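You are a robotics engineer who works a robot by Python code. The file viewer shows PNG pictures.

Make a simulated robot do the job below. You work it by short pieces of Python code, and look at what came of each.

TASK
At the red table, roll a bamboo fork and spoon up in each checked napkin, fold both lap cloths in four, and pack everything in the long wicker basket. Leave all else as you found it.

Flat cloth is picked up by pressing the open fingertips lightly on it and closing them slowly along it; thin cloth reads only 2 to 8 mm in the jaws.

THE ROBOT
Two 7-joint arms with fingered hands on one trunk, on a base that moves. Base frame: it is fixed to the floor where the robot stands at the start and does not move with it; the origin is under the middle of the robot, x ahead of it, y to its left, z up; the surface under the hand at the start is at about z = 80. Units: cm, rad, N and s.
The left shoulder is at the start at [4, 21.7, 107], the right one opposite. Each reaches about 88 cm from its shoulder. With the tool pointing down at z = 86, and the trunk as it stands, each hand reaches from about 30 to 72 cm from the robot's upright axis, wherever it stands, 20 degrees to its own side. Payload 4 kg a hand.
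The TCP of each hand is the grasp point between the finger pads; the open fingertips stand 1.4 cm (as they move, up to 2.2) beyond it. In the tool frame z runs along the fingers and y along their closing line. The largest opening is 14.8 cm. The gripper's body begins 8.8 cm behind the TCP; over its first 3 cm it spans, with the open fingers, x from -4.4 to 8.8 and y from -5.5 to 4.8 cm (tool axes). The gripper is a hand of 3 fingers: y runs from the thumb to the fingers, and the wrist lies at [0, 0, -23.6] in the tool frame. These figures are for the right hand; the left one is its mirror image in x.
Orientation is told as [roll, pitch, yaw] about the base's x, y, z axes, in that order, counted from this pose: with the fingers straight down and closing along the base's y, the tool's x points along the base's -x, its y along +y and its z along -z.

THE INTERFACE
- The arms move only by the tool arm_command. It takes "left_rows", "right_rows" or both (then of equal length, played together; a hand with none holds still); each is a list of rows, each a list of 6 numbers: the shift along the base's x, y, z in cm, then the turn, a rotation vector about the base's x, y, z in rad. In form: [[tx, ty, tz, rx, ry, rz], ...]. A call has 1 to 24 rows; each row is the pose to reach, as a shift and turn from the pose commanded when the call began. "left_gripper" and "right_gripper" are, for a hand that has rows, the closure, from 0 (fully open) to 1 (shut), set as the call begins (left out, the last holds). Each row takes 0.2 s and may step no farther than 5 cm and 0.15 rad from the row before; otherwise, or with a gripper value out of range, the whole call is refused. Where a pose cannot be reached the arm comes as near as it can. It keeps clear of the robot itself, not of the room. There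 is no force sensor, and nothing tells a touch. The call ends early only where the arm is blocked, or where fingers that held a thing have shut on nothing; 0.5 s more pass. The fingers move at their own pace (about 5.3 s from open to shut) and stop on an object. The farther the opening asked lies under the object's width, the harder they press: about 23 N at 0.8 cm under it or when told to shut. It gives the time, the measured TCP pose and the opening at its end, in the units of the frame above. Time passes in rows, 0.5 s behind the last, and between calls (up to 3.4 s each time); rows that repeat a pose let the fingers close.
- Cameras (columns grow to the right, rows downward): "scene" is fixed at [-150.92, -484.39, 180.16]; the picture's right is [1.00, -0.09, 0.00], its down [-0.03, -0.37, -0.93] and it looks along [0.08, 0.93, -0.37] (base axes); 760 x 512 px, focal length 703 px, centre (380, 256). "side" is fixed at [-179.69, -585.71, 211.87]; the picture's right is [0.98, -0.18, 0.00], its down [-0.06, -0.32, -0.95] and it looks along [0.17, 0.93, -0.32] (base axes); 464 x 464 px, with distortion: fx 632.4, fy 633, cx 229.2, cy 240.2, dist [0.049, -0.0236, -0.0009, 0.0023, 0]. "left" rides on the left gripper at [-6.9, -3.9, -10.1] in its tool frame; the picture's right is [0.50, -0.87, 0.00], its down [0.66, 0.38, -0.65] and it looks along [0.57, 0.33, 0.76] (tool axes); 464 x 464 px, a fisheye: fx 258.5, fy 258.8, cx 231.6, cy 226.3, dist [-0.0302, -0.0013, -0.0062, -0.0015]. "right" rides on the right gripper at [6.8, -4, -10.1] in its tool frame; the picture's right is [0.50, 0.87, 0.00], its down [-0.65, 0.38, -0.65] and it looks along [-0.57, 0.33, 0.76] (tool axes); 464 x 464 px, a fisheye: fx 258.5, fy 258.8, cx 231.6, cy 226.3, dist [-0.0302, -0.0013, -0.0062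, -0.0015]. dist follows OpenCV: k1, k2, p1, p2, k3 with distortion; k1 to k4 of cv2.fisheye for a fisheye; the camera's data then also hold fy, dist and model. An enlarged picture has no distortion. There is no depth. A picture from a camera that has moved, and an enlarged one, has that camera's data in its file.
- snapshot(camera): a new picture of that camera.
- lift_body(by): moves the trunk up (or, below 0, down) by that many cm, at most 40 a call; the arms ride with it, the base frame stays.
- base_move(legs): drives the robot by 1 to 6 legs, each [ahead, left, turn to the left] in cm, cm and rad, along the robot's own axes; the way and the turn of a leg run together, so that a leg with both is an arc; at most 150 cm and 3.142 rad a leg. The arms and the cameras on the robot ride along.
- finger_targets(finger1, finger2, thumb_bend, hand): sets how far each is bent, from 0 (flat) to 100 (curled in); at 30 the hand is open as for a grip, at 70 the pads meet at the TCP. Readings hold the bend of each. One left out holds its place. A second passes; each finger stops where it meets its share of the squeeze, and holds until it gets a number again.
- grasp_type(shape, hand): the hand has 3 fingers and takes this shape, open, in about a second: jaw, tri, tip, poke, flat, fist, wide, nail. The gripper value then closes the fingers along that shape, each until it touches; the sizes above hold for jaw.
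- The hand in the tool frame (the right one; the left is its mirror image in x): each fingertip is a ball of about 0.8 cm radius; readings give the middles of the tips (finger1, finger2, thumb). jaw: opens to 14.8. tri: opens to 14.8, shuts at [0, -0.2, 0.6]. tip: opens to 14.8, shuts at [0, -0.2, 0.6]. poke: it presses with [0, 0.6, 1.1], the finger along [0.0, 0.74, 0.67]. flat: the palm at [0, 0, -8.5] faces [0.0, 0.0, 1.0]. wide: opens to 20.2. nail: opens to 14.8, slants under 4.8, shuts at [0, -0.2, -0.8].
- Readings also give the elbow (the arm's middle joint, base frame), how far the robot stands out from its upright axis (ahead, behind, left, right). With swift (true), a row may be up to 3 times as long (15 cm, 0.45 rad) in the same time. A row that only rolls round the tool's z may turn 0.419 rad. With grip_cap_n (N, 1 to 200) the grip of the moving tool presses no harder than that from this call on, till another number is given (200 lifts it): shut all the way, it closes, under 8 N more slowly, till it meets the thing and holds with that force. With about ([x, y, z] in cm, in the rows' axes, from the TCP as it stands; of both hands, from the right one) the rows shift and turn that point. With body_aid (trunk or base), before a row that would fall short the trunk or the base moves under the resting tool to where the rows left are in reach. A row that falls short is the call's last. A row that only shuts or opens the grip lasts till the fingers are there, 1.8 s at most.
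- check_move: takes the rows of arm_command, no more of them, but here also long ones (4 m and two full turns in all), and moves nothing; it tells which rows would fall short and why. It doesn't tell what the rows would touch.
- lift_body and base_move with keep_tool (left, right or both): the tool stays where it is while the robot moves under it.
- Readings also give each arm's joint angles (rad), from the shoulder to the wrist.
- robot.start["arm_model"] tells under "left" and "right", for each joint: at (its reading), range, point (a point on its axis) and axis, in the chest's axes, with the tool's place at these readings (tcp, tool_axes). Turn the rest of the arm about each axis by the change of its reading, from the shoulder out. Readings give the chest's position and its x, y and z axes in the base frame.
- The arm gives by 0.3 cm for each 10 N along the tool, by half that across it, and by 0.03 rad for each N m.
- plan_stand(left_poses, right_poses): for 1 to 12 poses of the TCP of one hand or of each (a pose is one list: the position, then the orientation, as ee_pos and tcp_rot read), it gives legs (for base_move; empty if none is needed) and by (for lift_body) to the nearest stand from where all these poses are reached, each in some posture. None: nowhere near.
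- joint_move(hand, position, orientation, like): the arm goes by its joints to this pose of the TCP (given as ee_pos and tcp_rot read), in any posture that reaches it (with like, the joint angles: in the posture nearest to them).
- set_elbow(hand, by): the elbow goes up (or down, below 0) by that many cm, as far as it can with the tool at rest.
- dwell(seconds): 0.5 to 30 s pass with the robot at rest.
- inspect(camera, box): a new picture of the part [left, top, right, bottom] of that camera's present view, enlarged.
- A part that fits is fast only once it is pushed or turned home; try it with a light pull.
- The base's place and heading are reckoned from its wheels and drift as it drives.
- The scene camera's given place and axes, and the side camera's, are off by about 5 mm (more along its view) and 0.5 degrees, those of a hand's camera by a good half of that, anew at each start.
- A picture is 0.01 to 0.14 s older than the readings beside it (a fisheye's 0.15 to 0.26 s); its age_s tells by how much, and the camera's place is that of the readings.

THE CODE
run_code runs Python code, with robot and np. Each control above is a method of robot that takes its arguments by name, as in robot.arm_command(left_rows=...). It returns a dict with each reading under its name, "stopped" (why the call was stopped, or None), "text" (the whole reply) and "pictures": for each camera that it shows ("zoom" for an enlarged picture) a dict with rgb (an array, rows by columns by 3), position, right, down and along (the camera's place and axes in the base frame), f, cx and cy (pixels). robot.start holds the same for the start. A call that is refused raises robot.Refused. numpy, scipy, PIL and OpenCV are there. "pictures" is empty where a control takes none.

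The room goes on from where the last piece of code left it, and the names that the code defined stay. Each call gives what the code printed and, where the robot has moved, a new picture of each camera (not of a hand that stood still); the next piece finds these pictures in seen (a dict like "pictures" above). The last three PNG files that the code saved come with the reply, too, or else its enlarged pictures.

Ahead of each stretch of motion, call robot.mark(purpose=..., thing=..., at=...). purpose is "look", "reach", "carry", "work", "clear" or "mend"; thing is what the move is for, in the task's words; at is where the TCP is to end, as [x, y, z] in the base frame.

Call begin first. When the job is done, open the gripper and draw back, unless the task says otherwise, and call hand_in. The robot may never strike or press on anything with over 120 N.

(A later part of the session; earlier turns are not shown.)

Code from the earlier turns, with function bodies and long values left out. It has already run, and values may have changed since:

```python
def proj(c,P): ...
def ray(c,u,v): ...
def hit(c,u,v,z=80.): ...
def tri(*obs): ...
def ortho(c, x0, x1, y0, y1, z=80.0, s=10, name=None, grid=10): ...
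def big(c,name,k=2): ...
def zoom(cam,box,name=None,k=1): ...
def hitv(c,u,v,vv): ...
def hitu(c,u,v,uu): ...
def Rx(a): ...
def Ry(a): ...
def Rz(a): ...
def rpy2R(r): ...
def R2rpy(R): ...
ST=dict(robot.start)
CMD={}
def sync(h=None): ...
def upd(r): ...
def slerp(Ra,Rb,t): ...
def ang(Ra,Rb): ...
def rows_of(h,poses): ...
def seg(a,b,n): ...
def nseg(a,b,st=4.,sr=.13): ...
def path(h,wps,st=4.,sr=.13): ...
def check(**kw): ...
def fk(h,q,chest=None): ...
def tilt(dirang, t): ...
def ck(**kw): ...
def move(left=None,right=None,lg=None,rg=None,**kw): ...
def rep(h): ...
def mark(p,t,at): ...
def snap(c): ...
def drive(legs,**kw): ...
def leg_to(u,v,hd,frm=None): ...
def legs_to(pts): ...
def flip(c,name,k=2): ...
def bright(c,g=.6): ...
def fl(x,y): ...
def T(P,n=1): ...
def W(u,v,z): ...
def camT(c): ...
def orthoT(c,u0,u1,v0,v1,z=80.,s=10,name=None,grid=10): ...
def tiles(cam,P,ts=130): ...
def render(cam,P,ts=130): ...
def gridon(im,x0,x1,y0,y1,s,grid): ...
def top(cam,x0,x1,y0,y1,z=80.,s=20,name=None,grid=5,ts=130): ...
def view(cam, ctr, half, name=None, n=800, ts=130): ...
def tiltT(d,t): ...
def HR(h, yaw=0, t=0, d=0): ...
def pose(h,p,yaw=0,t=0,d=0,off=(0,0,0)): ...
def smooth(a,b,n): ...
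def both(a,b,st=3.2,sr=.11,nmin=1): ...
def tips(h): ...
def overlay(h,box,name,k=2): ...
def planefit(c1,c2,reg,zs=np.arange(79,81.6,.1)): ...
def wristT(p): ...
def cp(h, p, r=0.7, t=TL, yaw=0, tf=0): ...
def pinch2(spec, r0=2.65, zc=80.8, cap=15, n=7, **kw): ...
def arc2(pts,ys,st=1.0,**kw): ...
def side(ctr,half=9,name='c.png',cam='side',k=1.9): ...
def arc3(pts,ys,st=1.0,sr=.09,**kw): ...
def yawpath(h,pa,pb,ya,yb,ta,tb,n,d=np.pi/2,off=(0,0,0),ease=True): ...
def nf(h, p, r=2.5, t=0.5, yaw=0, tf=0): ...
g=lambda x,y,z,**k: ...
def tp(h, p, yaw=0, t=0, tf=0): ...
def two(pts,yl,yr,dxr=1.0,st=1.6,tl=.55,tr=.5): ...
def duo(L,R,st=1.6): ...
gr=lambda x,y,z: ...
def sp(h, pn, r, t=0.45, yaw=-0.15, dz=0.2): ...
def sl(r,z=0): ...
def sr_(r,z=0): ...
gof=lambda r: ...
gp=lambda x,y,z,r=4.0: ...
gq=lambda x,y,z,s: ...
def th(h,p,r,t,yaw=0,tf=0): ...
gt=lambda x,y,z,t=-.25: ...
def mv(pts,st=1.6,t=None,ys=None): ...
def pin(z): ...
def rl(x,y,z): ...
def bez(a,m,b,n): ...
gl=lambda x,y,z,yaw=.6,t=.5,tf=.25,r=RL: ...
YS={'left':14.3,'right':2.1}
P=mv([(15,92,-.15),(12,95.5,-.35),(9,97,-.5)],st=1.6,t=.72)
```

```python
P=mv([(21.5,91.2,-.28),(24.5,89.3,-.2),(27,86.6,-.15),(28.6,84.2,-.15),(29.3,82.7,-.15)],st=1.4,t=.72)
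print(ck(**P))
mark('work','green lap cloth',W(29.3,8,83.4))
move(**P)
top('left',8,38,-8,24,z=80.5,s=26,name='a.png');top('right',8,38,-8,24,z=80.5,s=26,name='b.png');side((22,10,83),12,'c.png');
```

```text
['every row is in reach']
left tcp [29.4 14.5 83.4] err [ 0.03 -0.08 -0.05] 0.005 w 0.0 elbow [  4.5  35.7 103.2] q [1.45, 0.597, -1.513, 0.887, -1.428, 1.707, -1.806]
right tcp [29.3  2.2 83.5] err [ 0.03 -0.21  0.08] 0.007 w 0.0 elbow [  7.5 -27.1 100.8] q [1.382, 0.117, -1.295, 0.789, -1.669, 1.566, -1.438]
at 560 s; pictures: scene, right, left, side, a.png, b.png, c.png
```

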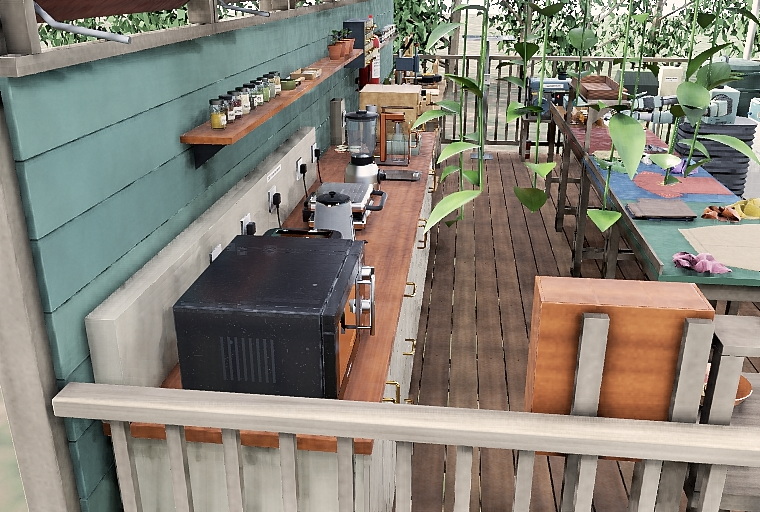

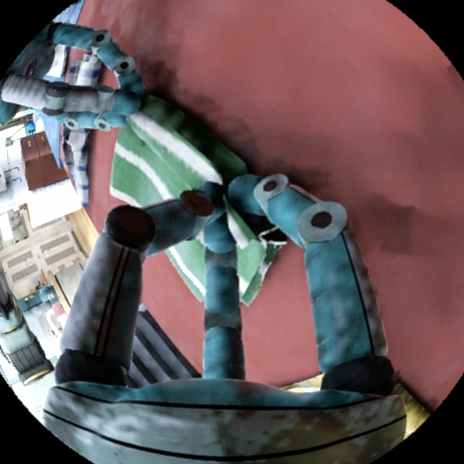

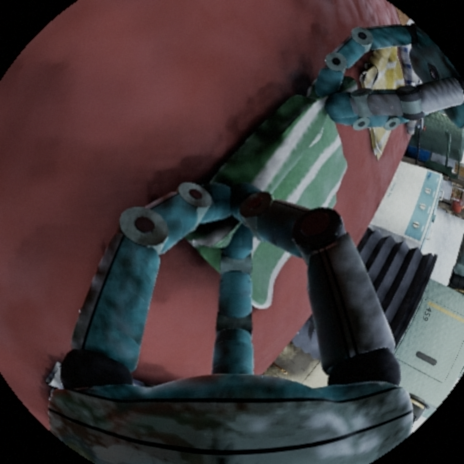

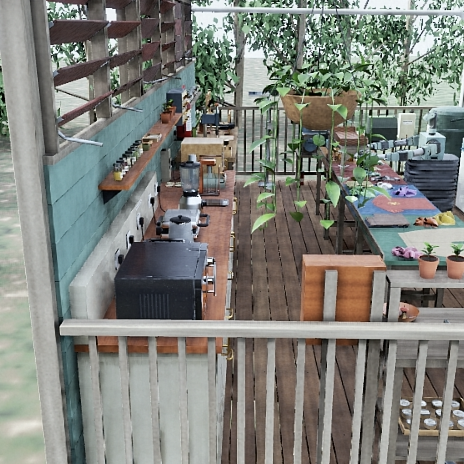

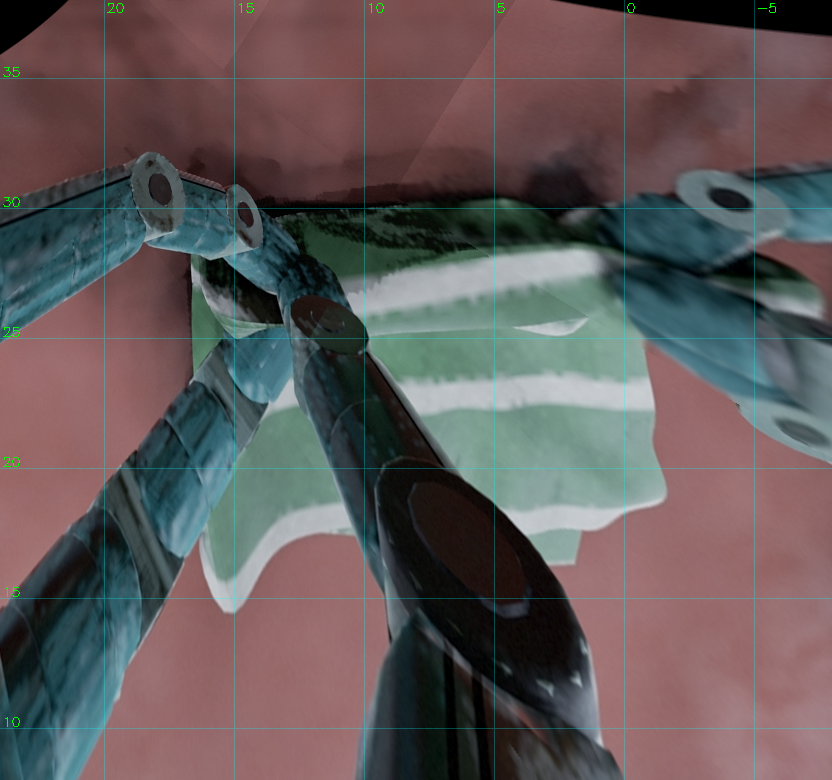

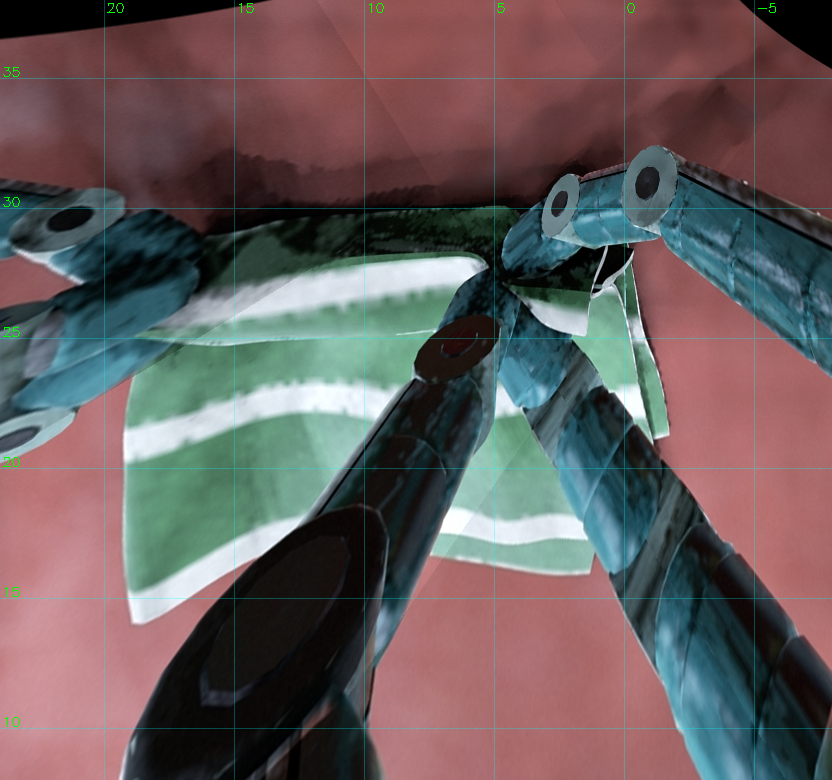

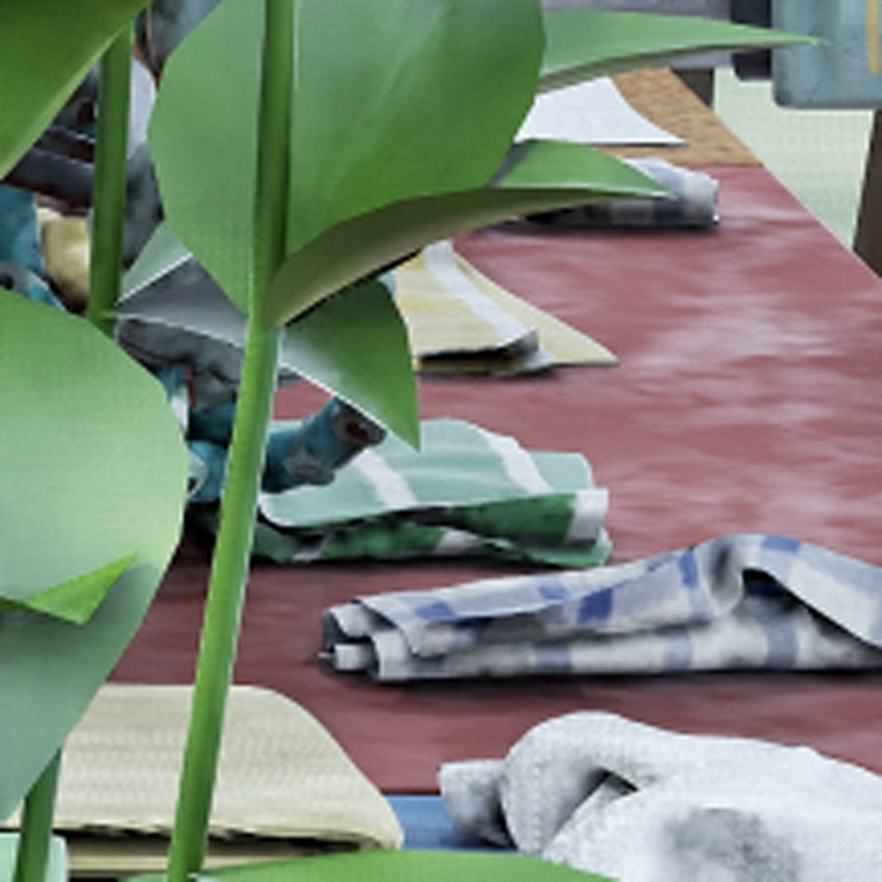

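```python
mark('clear','green lap cloth',W(31,8,87))
n=7
O_={h:[cp(h,(28.8+r*.866,YS[h],82.5),r,t=.72,tf=-.15+.15*(r-.8)/1.9) for r in .8+1.9*np.arange(1,n+1)/n] for h in YS}
for h in YS:
    a=O_[h][-1];b=cp(h,(32.3,YS[h]+(.5 if h=='left' else -.5),83.6),2.7,t=.72,tf=.1);c=cp(h,(31,YS[h]+(1 if h=='left' else -1),87),2.7,t=.7,tf=.12)
    O_[h]+=seg(a,b,2)+seg(b,c,3)
print(ck(**O_))
move(**O_,lg=gof(2.7),rg=gof(2.7))
top('left',8,40,-8,24,z=80.7,s=26,name='a.png');top('right',8,40,-8,24,z=80.7,s=26,name='b.png');side((22,10,83),12,'c.png');
```

```text
['every row is in reach']
left tcp [30.8 14.8 88.2] err [ 0.01 -0.14 -0.08] 0.003 w 4.05 elbow [  2.2  39.5 105. ] q [1.492, 0.721, -1.433, 1.162, -1.48, 1.473, -1.669]
right tcp [30.8  1.8 88.3] err [ 0.03 -0.07 -0.02] 0.005 w 3.78 elbow [  7.3 -31.4 102.4] q [1.424, 0.232, -1.276, 1.103, -1.777, 1.368, -1.255]
at 562 s; pictures: scene, right, left, side, a.png, b.png, c.png
```

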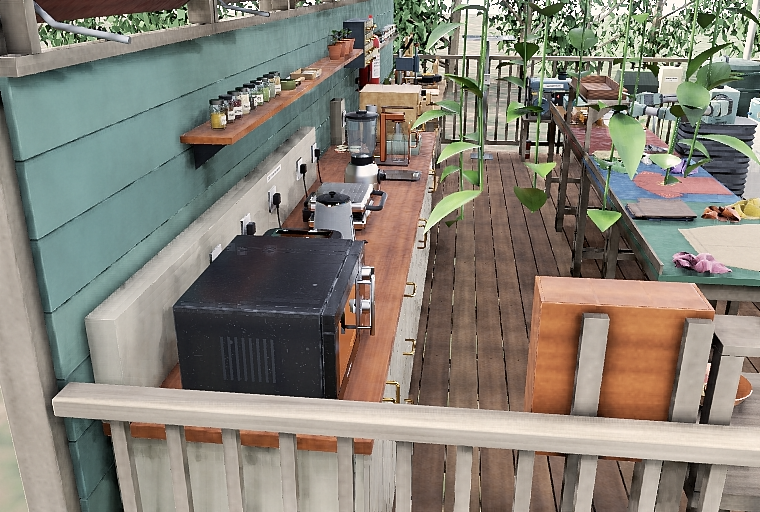

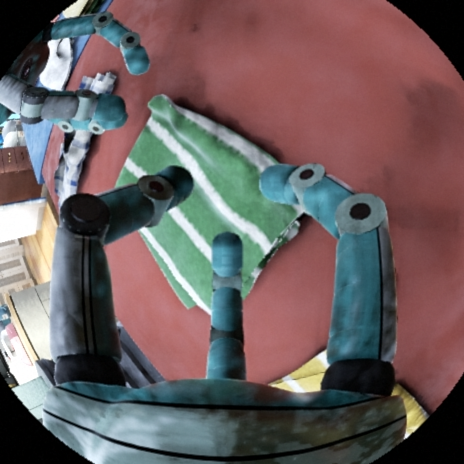

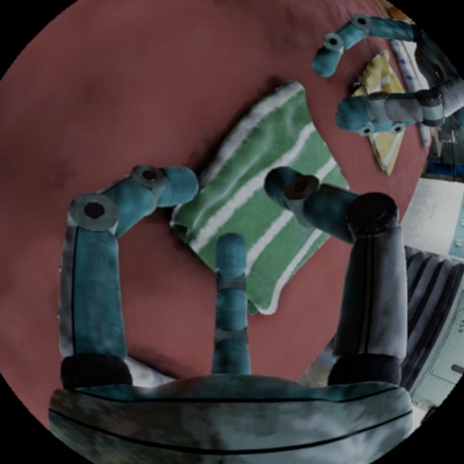

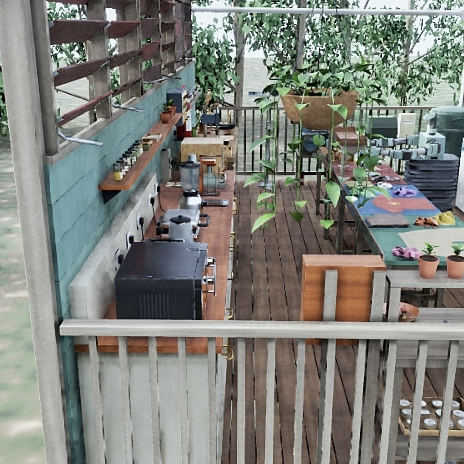

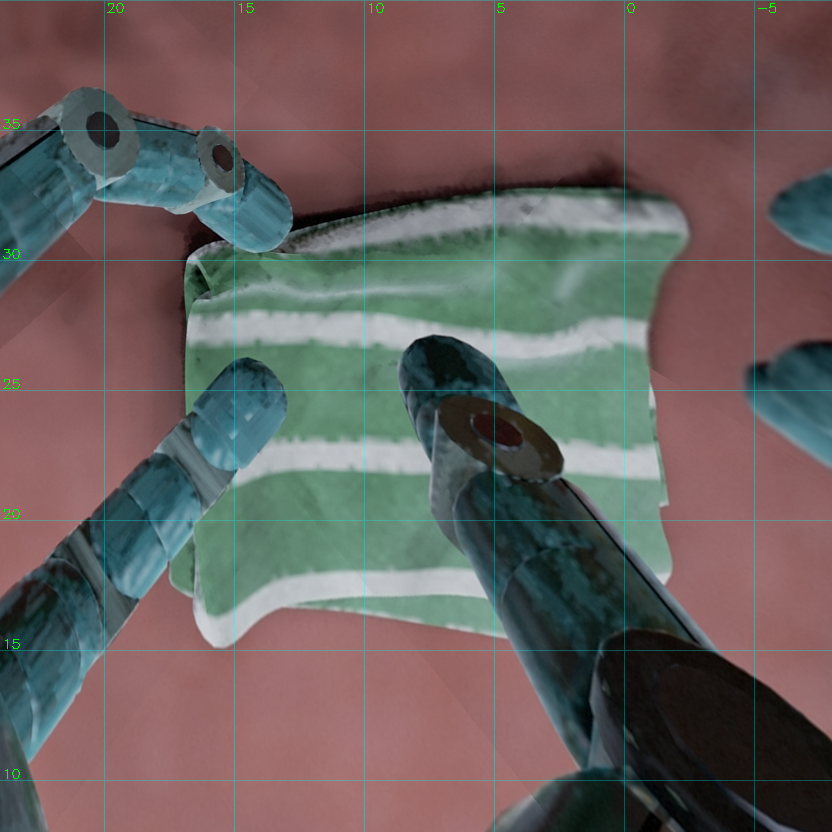

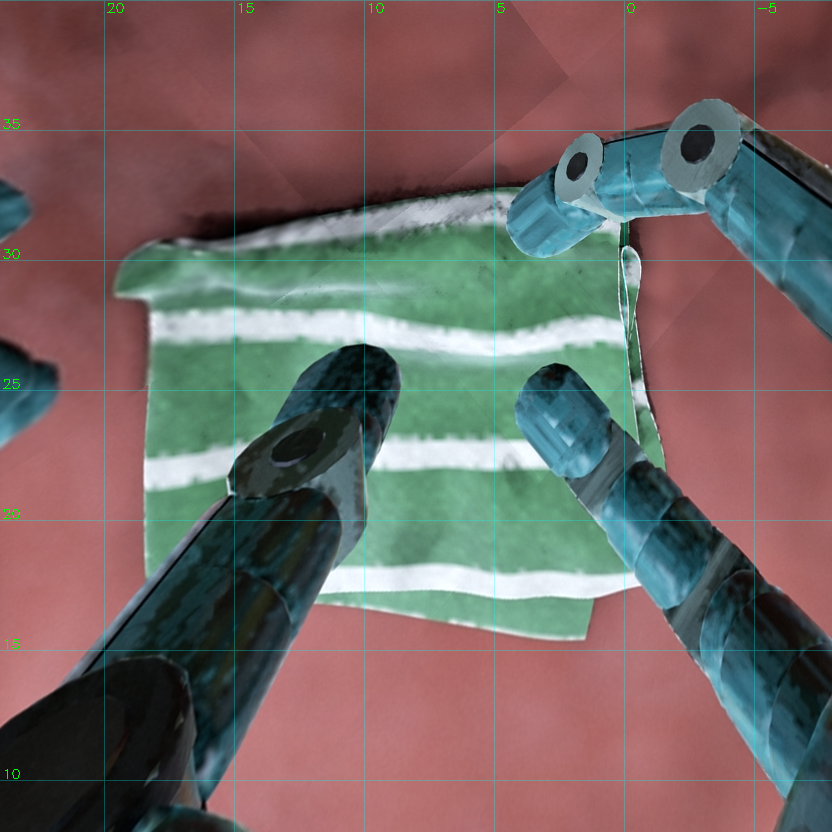

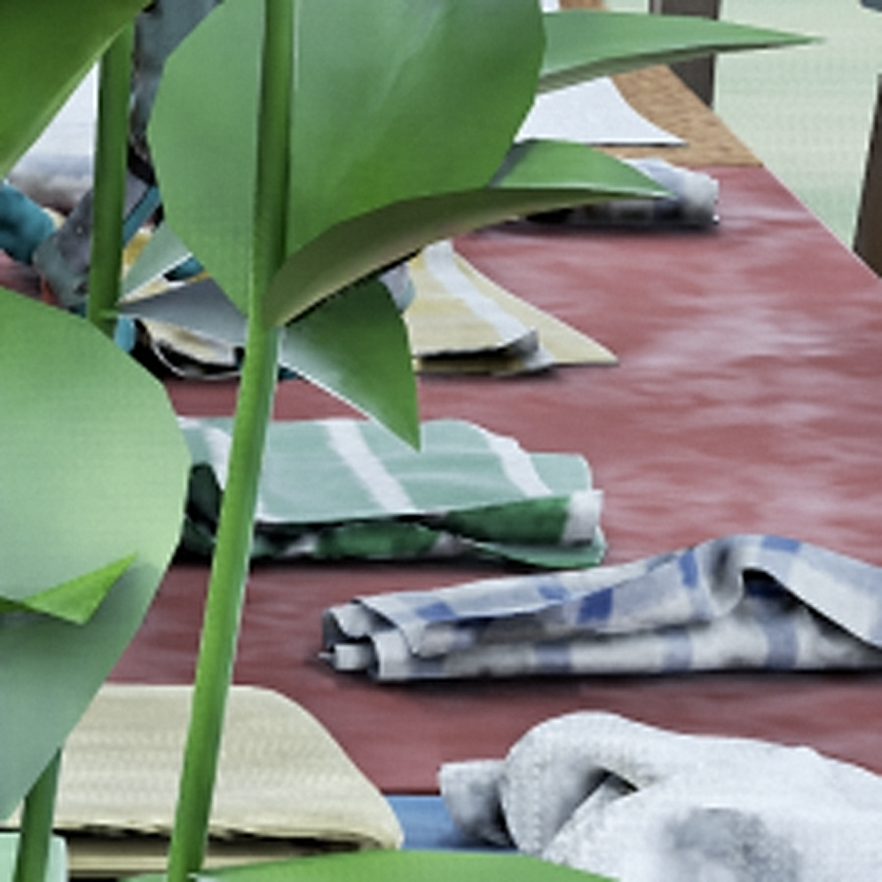

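```python
side((46,3,117),26,'a.png');side((46,3,117),30,'b.png',cam='scene');
print(robot.start['text'][:200]);print([l for l in ST['text'].split('\n') if 'trunk' in l or 'stands' in l or 'robot x' in l])
print(T(np.array(ST['chest position'])))
```

```text
clock: 0.0
left_ee_pos: [48.95, 38.03, 94.61]
left_tcp_rot: [0.0, 0.0, -0.002]
left_width: 14.8
left_shape: jaw
left_bend: [30.0, 30.0, 30.0]
left_fingertips: [[-7.08, 4.06, 0.57], [7.14, 4.06, 0.57],
['trunk travel left (down, up): [-23.9, 26.7]', 'robot x, y, heading: [103.97, -42.83, 2.899]', 'stands out: [71.0, 28.0, 50.0, 35.0]']
[-31.8  -3.2 106.9]
at 562 s; pictures: a.png, b.png
```

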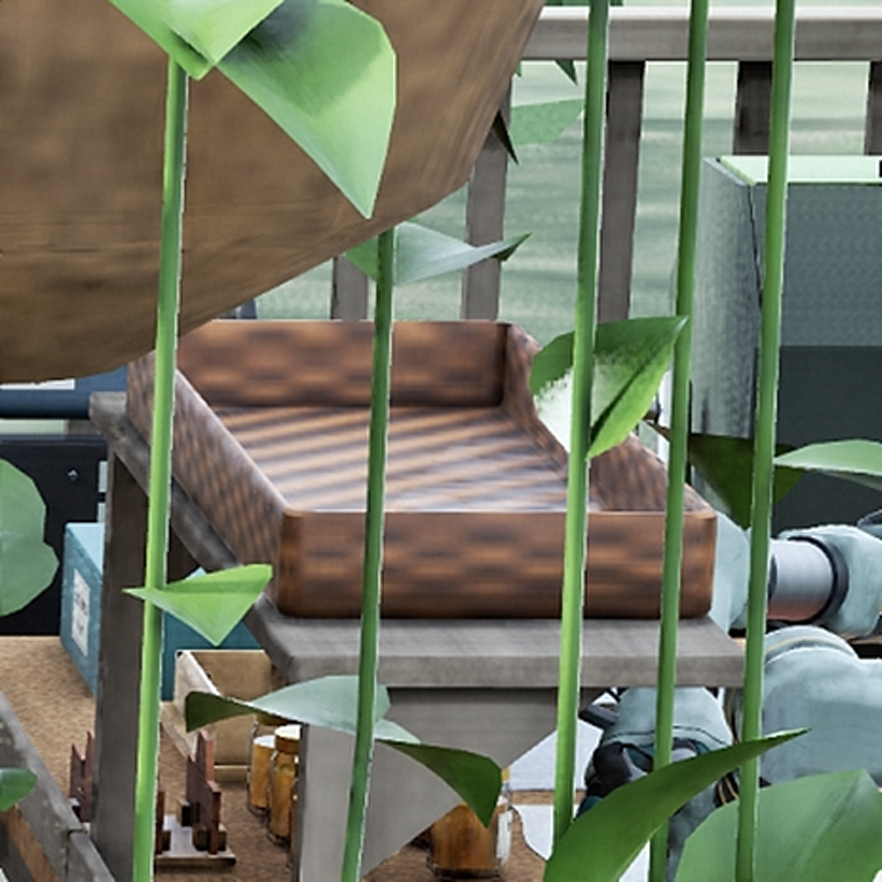

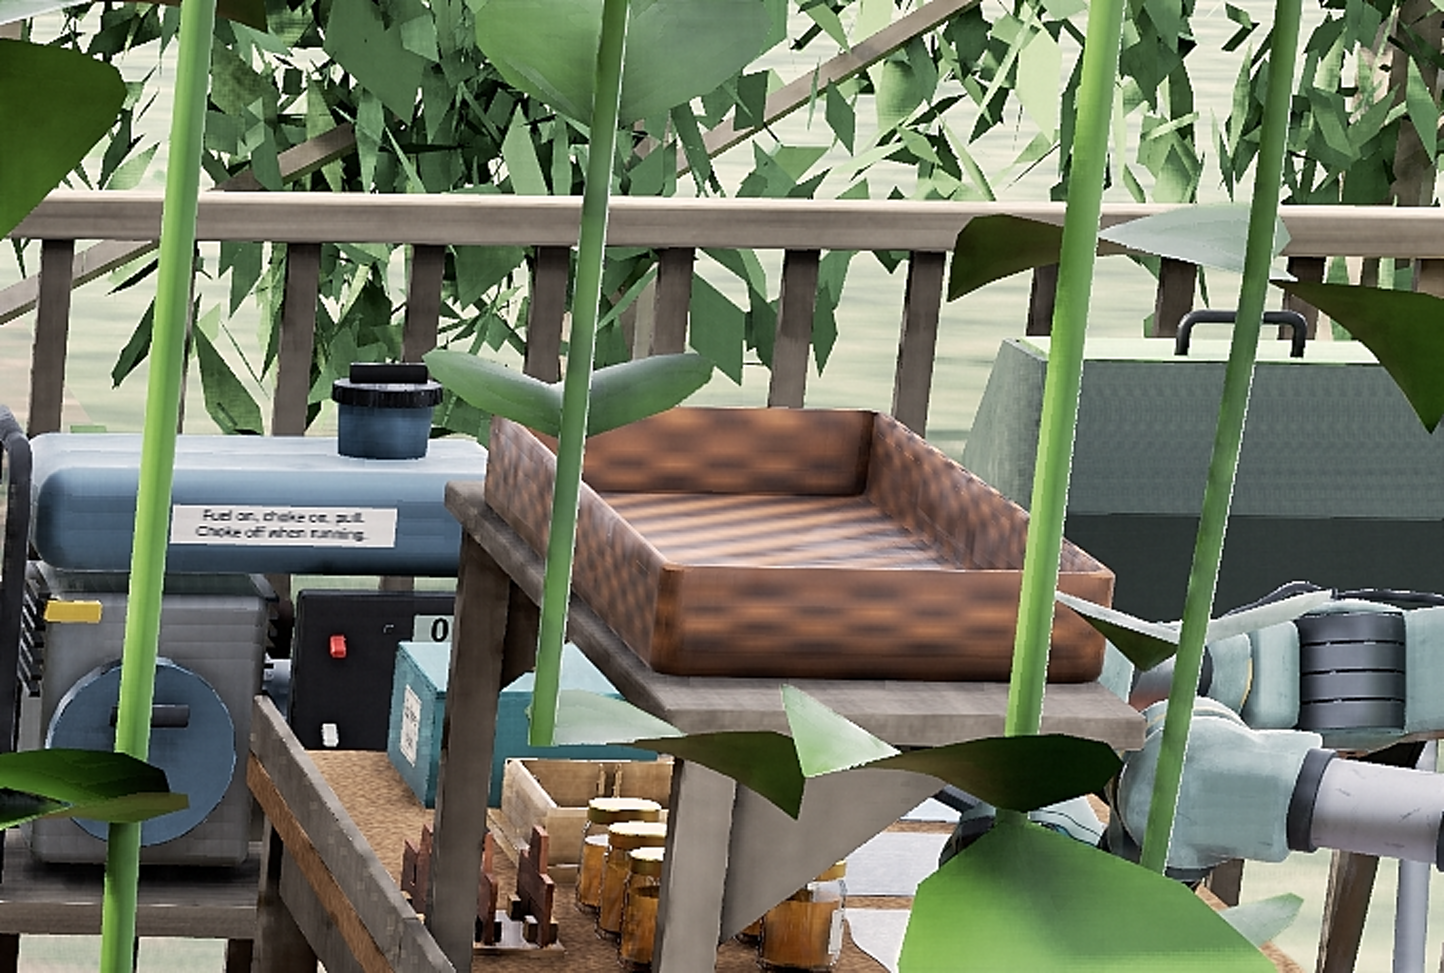

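```python
def reach(h,P,dx=5,dy=-6.5,dz=26):
    sh=np.array([-27.8+dx,-3.2+dy+(21.7 if h=='left' else -21.7),107+dz]);w=np.array(wristT(P));return round(float(np.linalg.norm(w-sh)),1)
print('now',reach('left',CMD['left'],0,0,0),reach('right',CMD['right'],0,0,0))
for yc in(0,-20):
  for x,z in[(52.5,114.8),(48,120),(42,126),(34,132)]:
    for yw,tf in[(.5,.2),(.6,.1),(.5,.35)]:
        print(yc,x,z,yw,tf,reach('left',cp('left',(x,yc+5.2,z),.8,t=.76,yaw=yw,tf=tf)),reach('right',cp('right',(x,yc-5.2,z),.8,t=.76,yaw=-yw,tf=tf)))
print('yellow pick',reach('left',cp('left',(27,-14,81),3.8,t=.76,yaw=.25)),reach('right',cp('right',(27,-25,81),3.8,t=.76,yaw=-.25)))
cL=view('left',(31,3,81),5,'a.png');cR=view('right',(31,13,81),5,'b.png');view('right',(30,0,81),5,'c.png');
```

```text
now 57.6 57.6
0 52.5 114.8 0.5 0.2 64.6 65.7
0 52.5 114.8 0.6 0.1 64.9 66.0
0 52.5 114.8 0.5 0.35 62.3 63.9
0 48 120 0.5 0.2 60.3 61.5
0 48 120 0.6 0.1 60.6 61.8
0 48 120 0.5 0.35 57.9 59.6
0 42 126 0.5 0.2 55.1 56.5
0 42 126 0.6 0.1 55.4 56.8
0 42 126 0.5 0.35 52.7 54.5
0 34 132 0.5 0.2 49.0 50.5
0 34 132 0.6 0.1 49.4 50.9
0 34 132 0.5 0.35 46.6 48.6
-20 52.5 114.8 0.5 0.2 65.8 64.6
-20 52.5 114.8 0.6 0.1 66.2 64.9
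-20 52.5 114.8 0.5 0.35 64.0 62.3
-20 48 120 0.5 0.2 61.6 60.3
-20 48 120 0.6 0.1 62.0 60.6
-20 48 120 0.5 0.35 59.7 58.0
-20 42 126 0.5 0.2 56.6 55.2
-20 42 126 0.6 0.1 57.0 55.5
-20 42 126 0.5 0.35 54.7 52.8
-20 34 132 0.5 0.2 50.7 49.1
-20 34 132 0.6 0.1 51.1 49.4
-20 34 132 0.5 0.35 48.8 46.6
yellow pick 57.8 57.3
at 562 s; pictures: a.png, b.png, c.png
```

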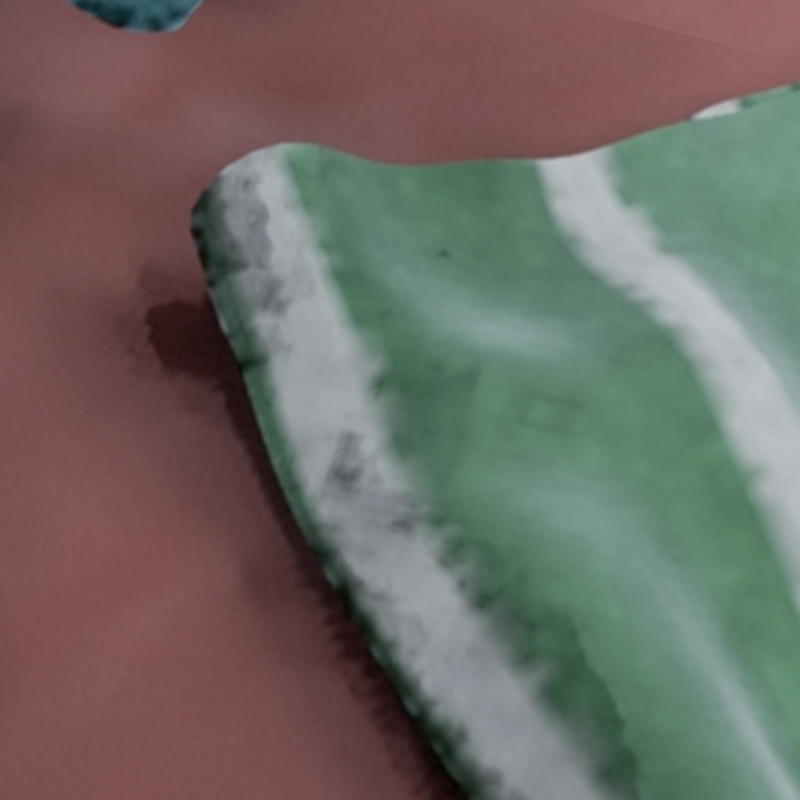

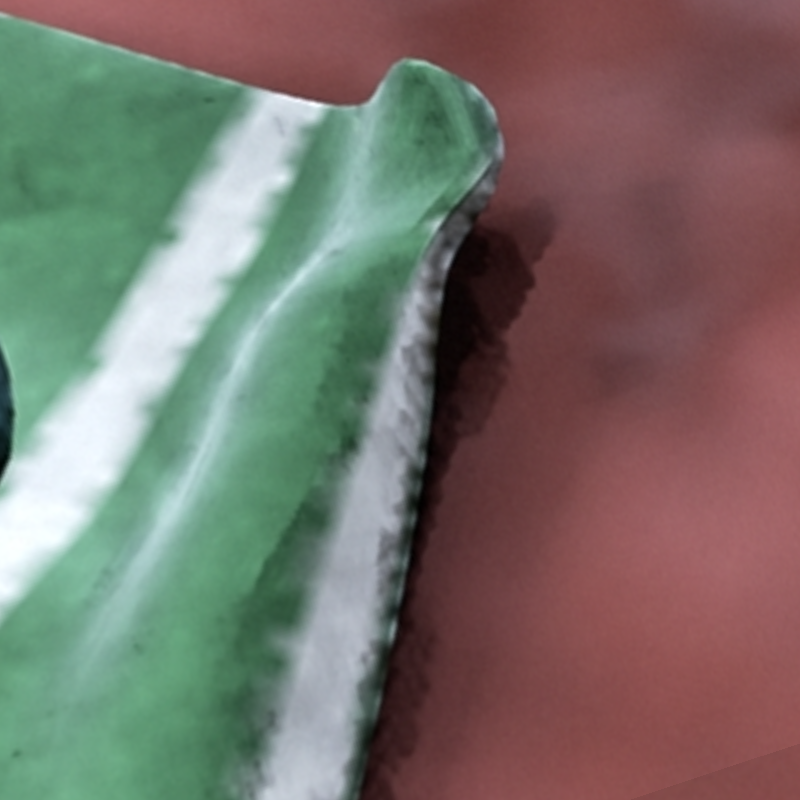

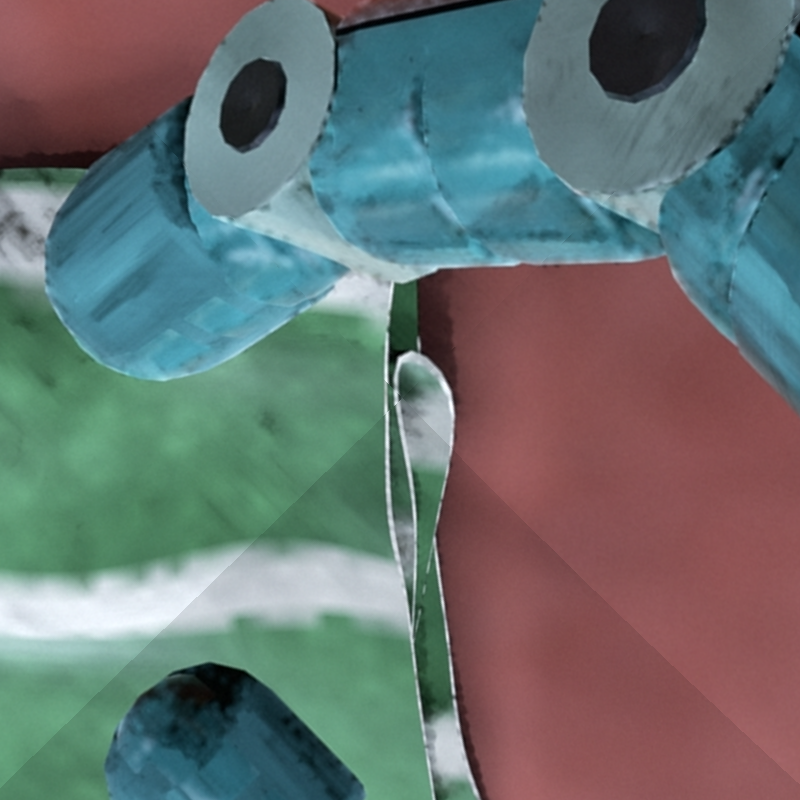

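```python
TG=.76;YW={'left':.25,'right':-.25}
def sp(h,x,y,r,dz=0,yw=None):
    return nf(h,(x,y,81.12+dz),r,TG,YW[h] if yw is None else yw,-min(.2,np.arcsin(.32/(1.732*r))))
G={'left':(26.9,13.3,3.3),'right':(27.7,3.3,3.8)}
mark('reach','green lap cloth',W(30.5,8,82.5))
D={h:smooth(CMD[h],sp(h,*G[h],2.6),6)+[sp(h,*G[h],1.4),sp(h,*G[h],.6),sp(h,*G[h],0)] for h in G}
print(ck(**D))
move(**D,lg=gof(3.3),rg=gof(3.8))
print(tips('left'),tips('right'))
view('left',(30,11,81),8,'a.png');view('right',(30,4,81),8,'b.png');
```

```text
['every row is in reach']
left tcp [29.9 13.4 82.5] err [-0.02 -0.18  0.  ] 0.003 w 5.02 elbow [  1.   40.4 101. ] q [1.344, 0.75, -1.391, 1.255, -1.454, 1.278, -1.311]
right tcp [31.2  3.5 82.8] err [ 0.02 -0.12  0.11] 0.007 w 5.89 elbow [  6.4 -30.4  97.7] q [1.286, 0.206, -1.222, 1.101, -1.852, 1.246, -0.944]
[[32.4  14.87 81.01]
 [26.89 13.4  81.18]
 [30.78 10.75 84.32]] [[34.03  1.86 81.04]
 [27.72  3.47 81.3 ]
 [32.06  6.62 85.  ]]
at 565 s; pictures: scene, right, left, side, a.png, b.png
```

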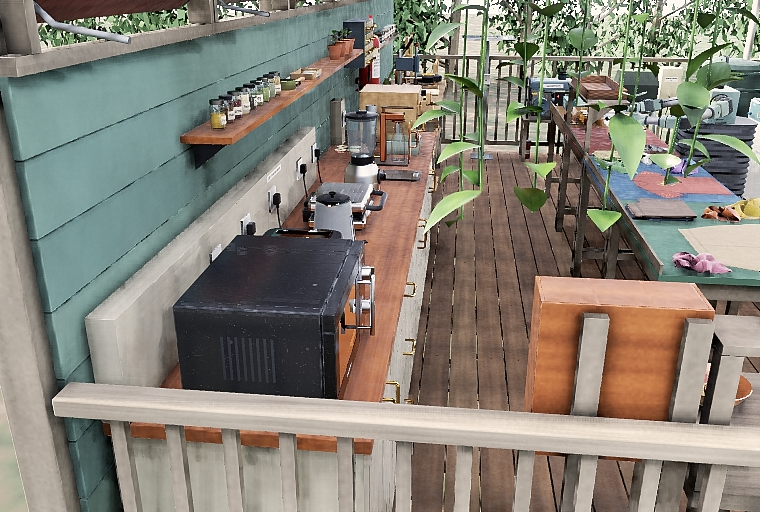

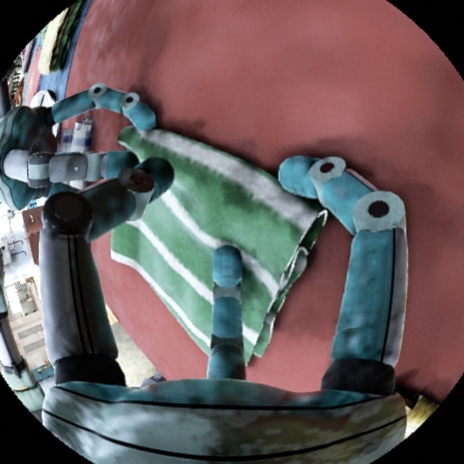

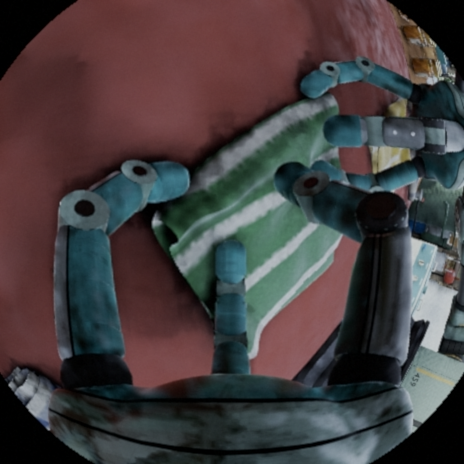

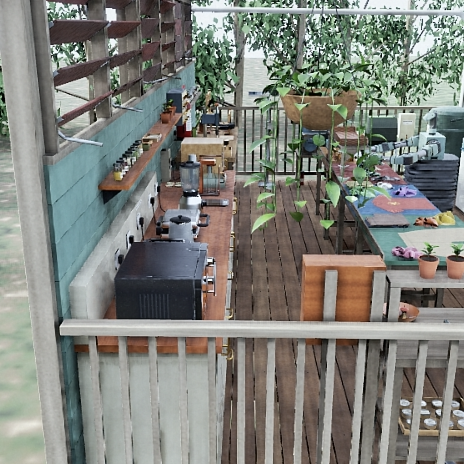

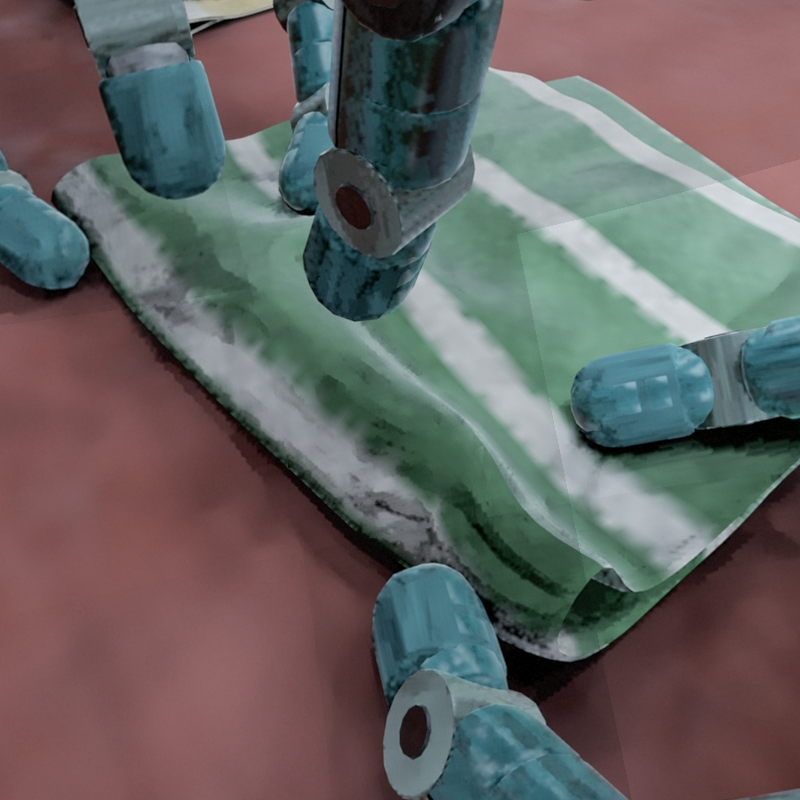

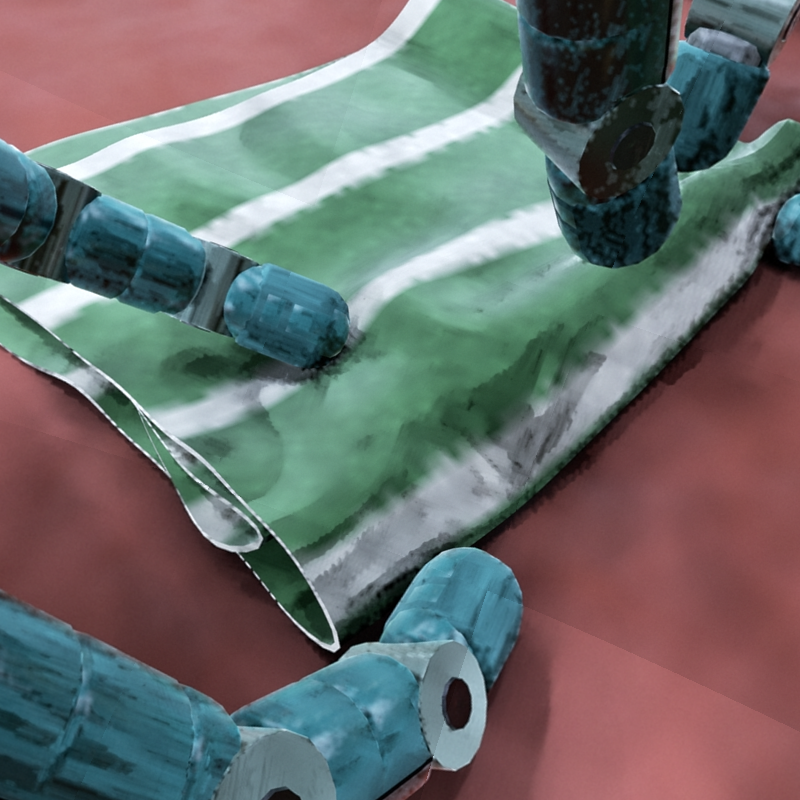

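```python
mark('reach','green lap cloth',W(28.2,8.3,81.8))
n=11
C_={h:[sp(h,G[h][0],G[h][1],max(1.0,G[h][2]-.28*i),-.2) for i in range(1,n+1)] for h in G}
for h in G: C_[h]+=[C_[h][-1]]*2
move(**C_,lg=1,rg=1,grip_cap_n=15)
for h in('left','right'):
    t_=tips(h);print(t_,np.linalg.norm(t_[0]-t_[1]))
view('left',(28,12,82),7,'a.png');view('right',(28,3,82),7,'b.png');side((23,10,83),12,'c.png');
```

```text
left tcp [27.8 13.7 81.8] err [ 0.   -0.1   0.28] 0.007 w 0.0 elbow [  0.8  40.6 100.6] q [1.328, 0.757, -1.398, 1.232, -1.405, 1.363, -1.326]
right tcp [28.6  3.1 81.8] err [ 0.07 -0.16  0.26] 0.009 w 0.0 elbow [  6.  -31.3  96.7] q [1.255, 0.229, -1.213, 1.122, -1.787, 1.304, -0.932]
[[28.66 13.57 81.39]
 [26.99 13.22 81.2 ]
 [28.1  12.67 81.89]] 1.716828471338941
[[29.79  3.21 80.92]
 [27.97  3.57 81.44]
 [28.84  4.14 81.85]] 1.9267589366602136
at 568 s; pictures: scene, right, left, side, a.png, b.png, c.png
```

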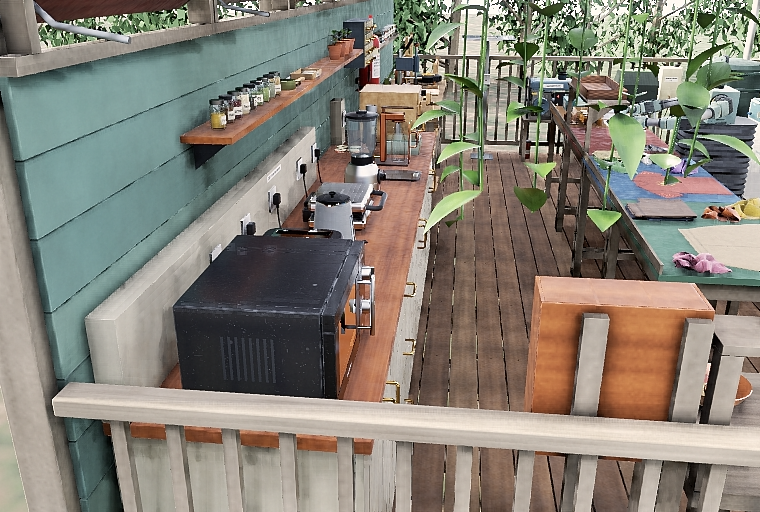

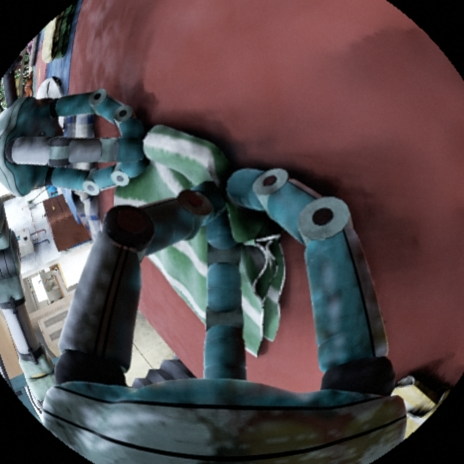

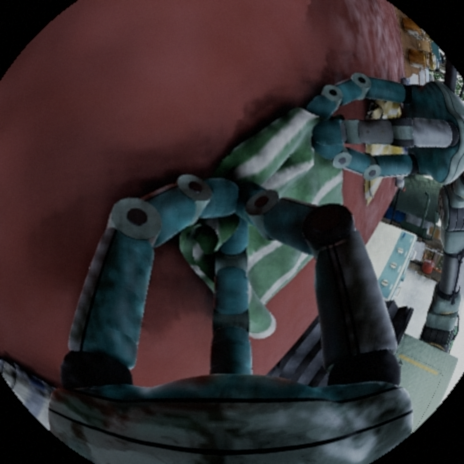

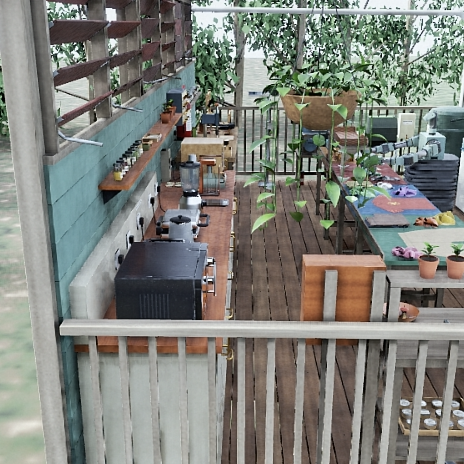

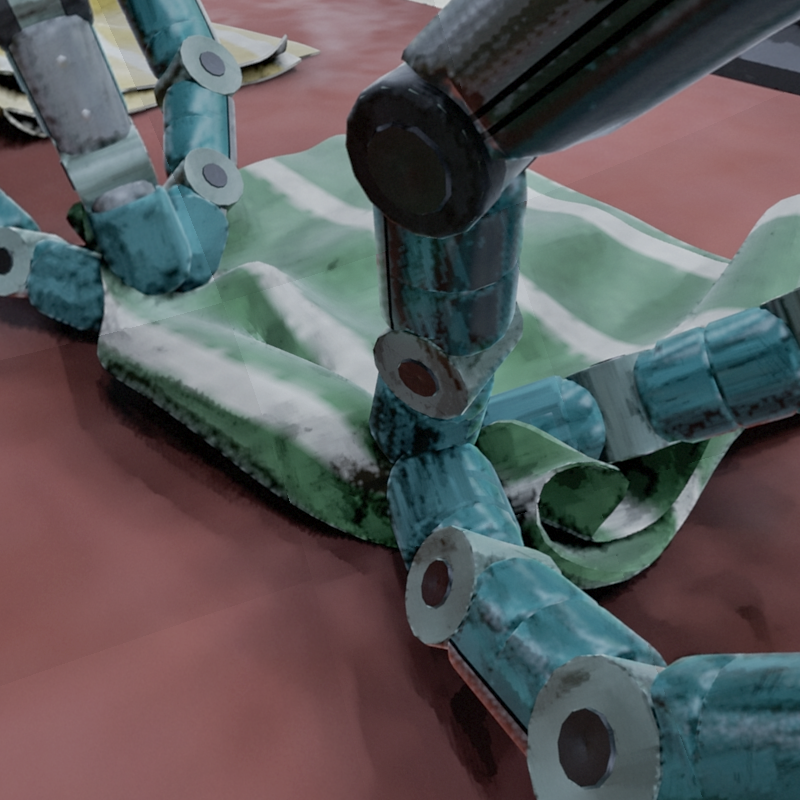

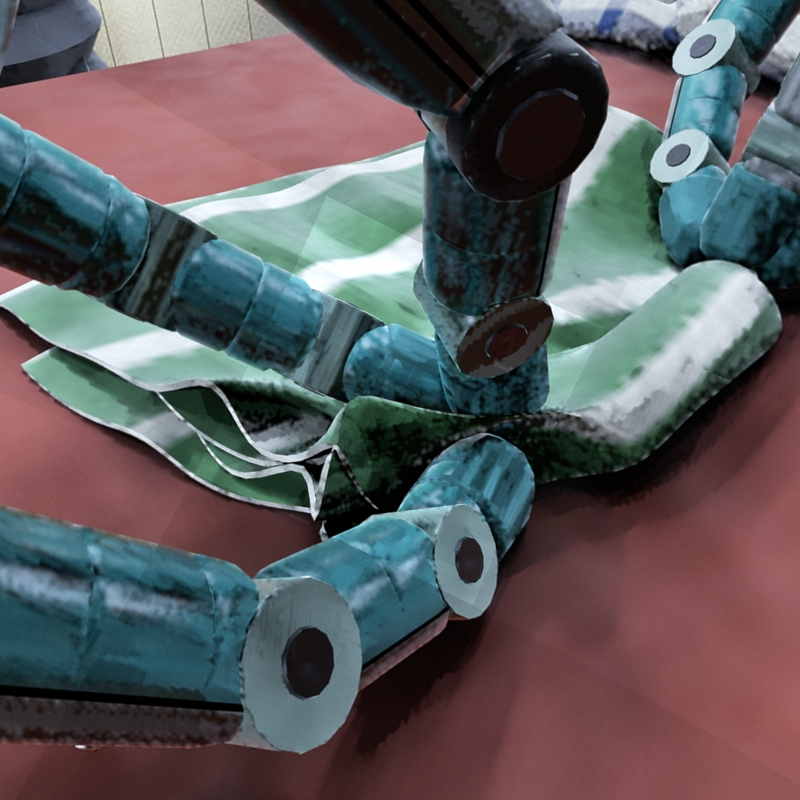

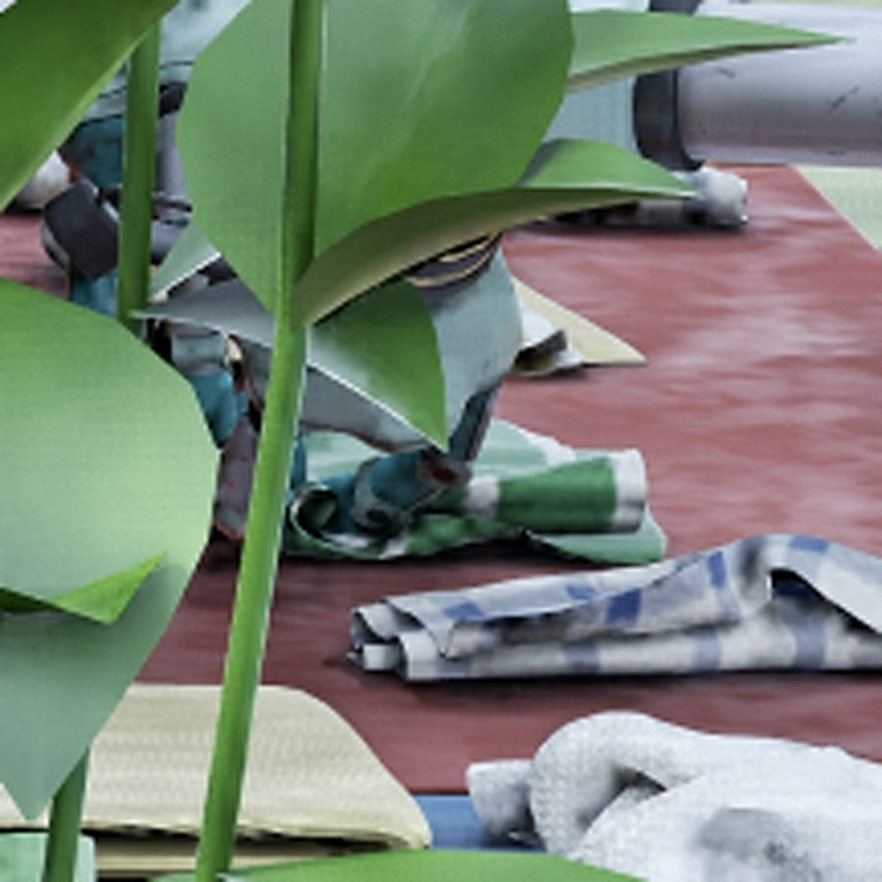

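```python
def two(pts,st=1.6,sr=.09):
    # pts: (x, y of the middle, z, tf, yaw); HW half spacing; DX per hand offset
    return {h:path(h,[(*cp(h,(q[0]+DX[h],q[1]+s*HW,q[2]),.9,t=TG,tf=q[3],yaw=s*q[4]),st) for q in pts],sr=sr) for h,s in(('left',1),('right',-1))}
HW=5.15;DX={'left':-.4,'right':.4}
mark('carry','green lap cloth',W(24,8.3,89))
move(**two([(28.1,8.3,81.6,-.16,.25),(27.6,8.3,83.2,-.15,.25),(24.5,8.3,88,-.1,.25)],st=1.2))
for h in('left','right'):
    t_=tips(h);print(t_,np.linalg.norm(t_[0]-t_[1]))
view('left',(23,11,85),9,'a.png');view('right',(23,4,85),9,'b.png');side((20,10,85),12,'c.png');
```

```text
left tcp [24.1 13.7 88.7] err [ 0.03 -0.16 -0.07] 0.004 w 0.0 elbow [ -2.1  44.6 104.3] q [1.452, 0.902, -1.414, 1.555, -1.445, 1.293, -1.096]
right tcp [24.8  3.2 88.7] err [ 0.09 -0.13 -0.02] 0.002 w 0.0 elbow [  6.  -34.9  99.8] q [1.342, 0.332, -1.218, 1.464, -1.894, 1.304, -0.642]
[[24.71 13.63 88.38]
 [23.22 13.4  87.94]
 [24.26 12.82 88.7 ]] 1.5705413079572292
[[26.12  3.19 87.88]
 [24.42  3.56 88.13]
 [25.14  4.16 88.67]] 1.757668910802031
at 570 s; pictures: scene, right, left, side, a.png, b.png, c.png
```

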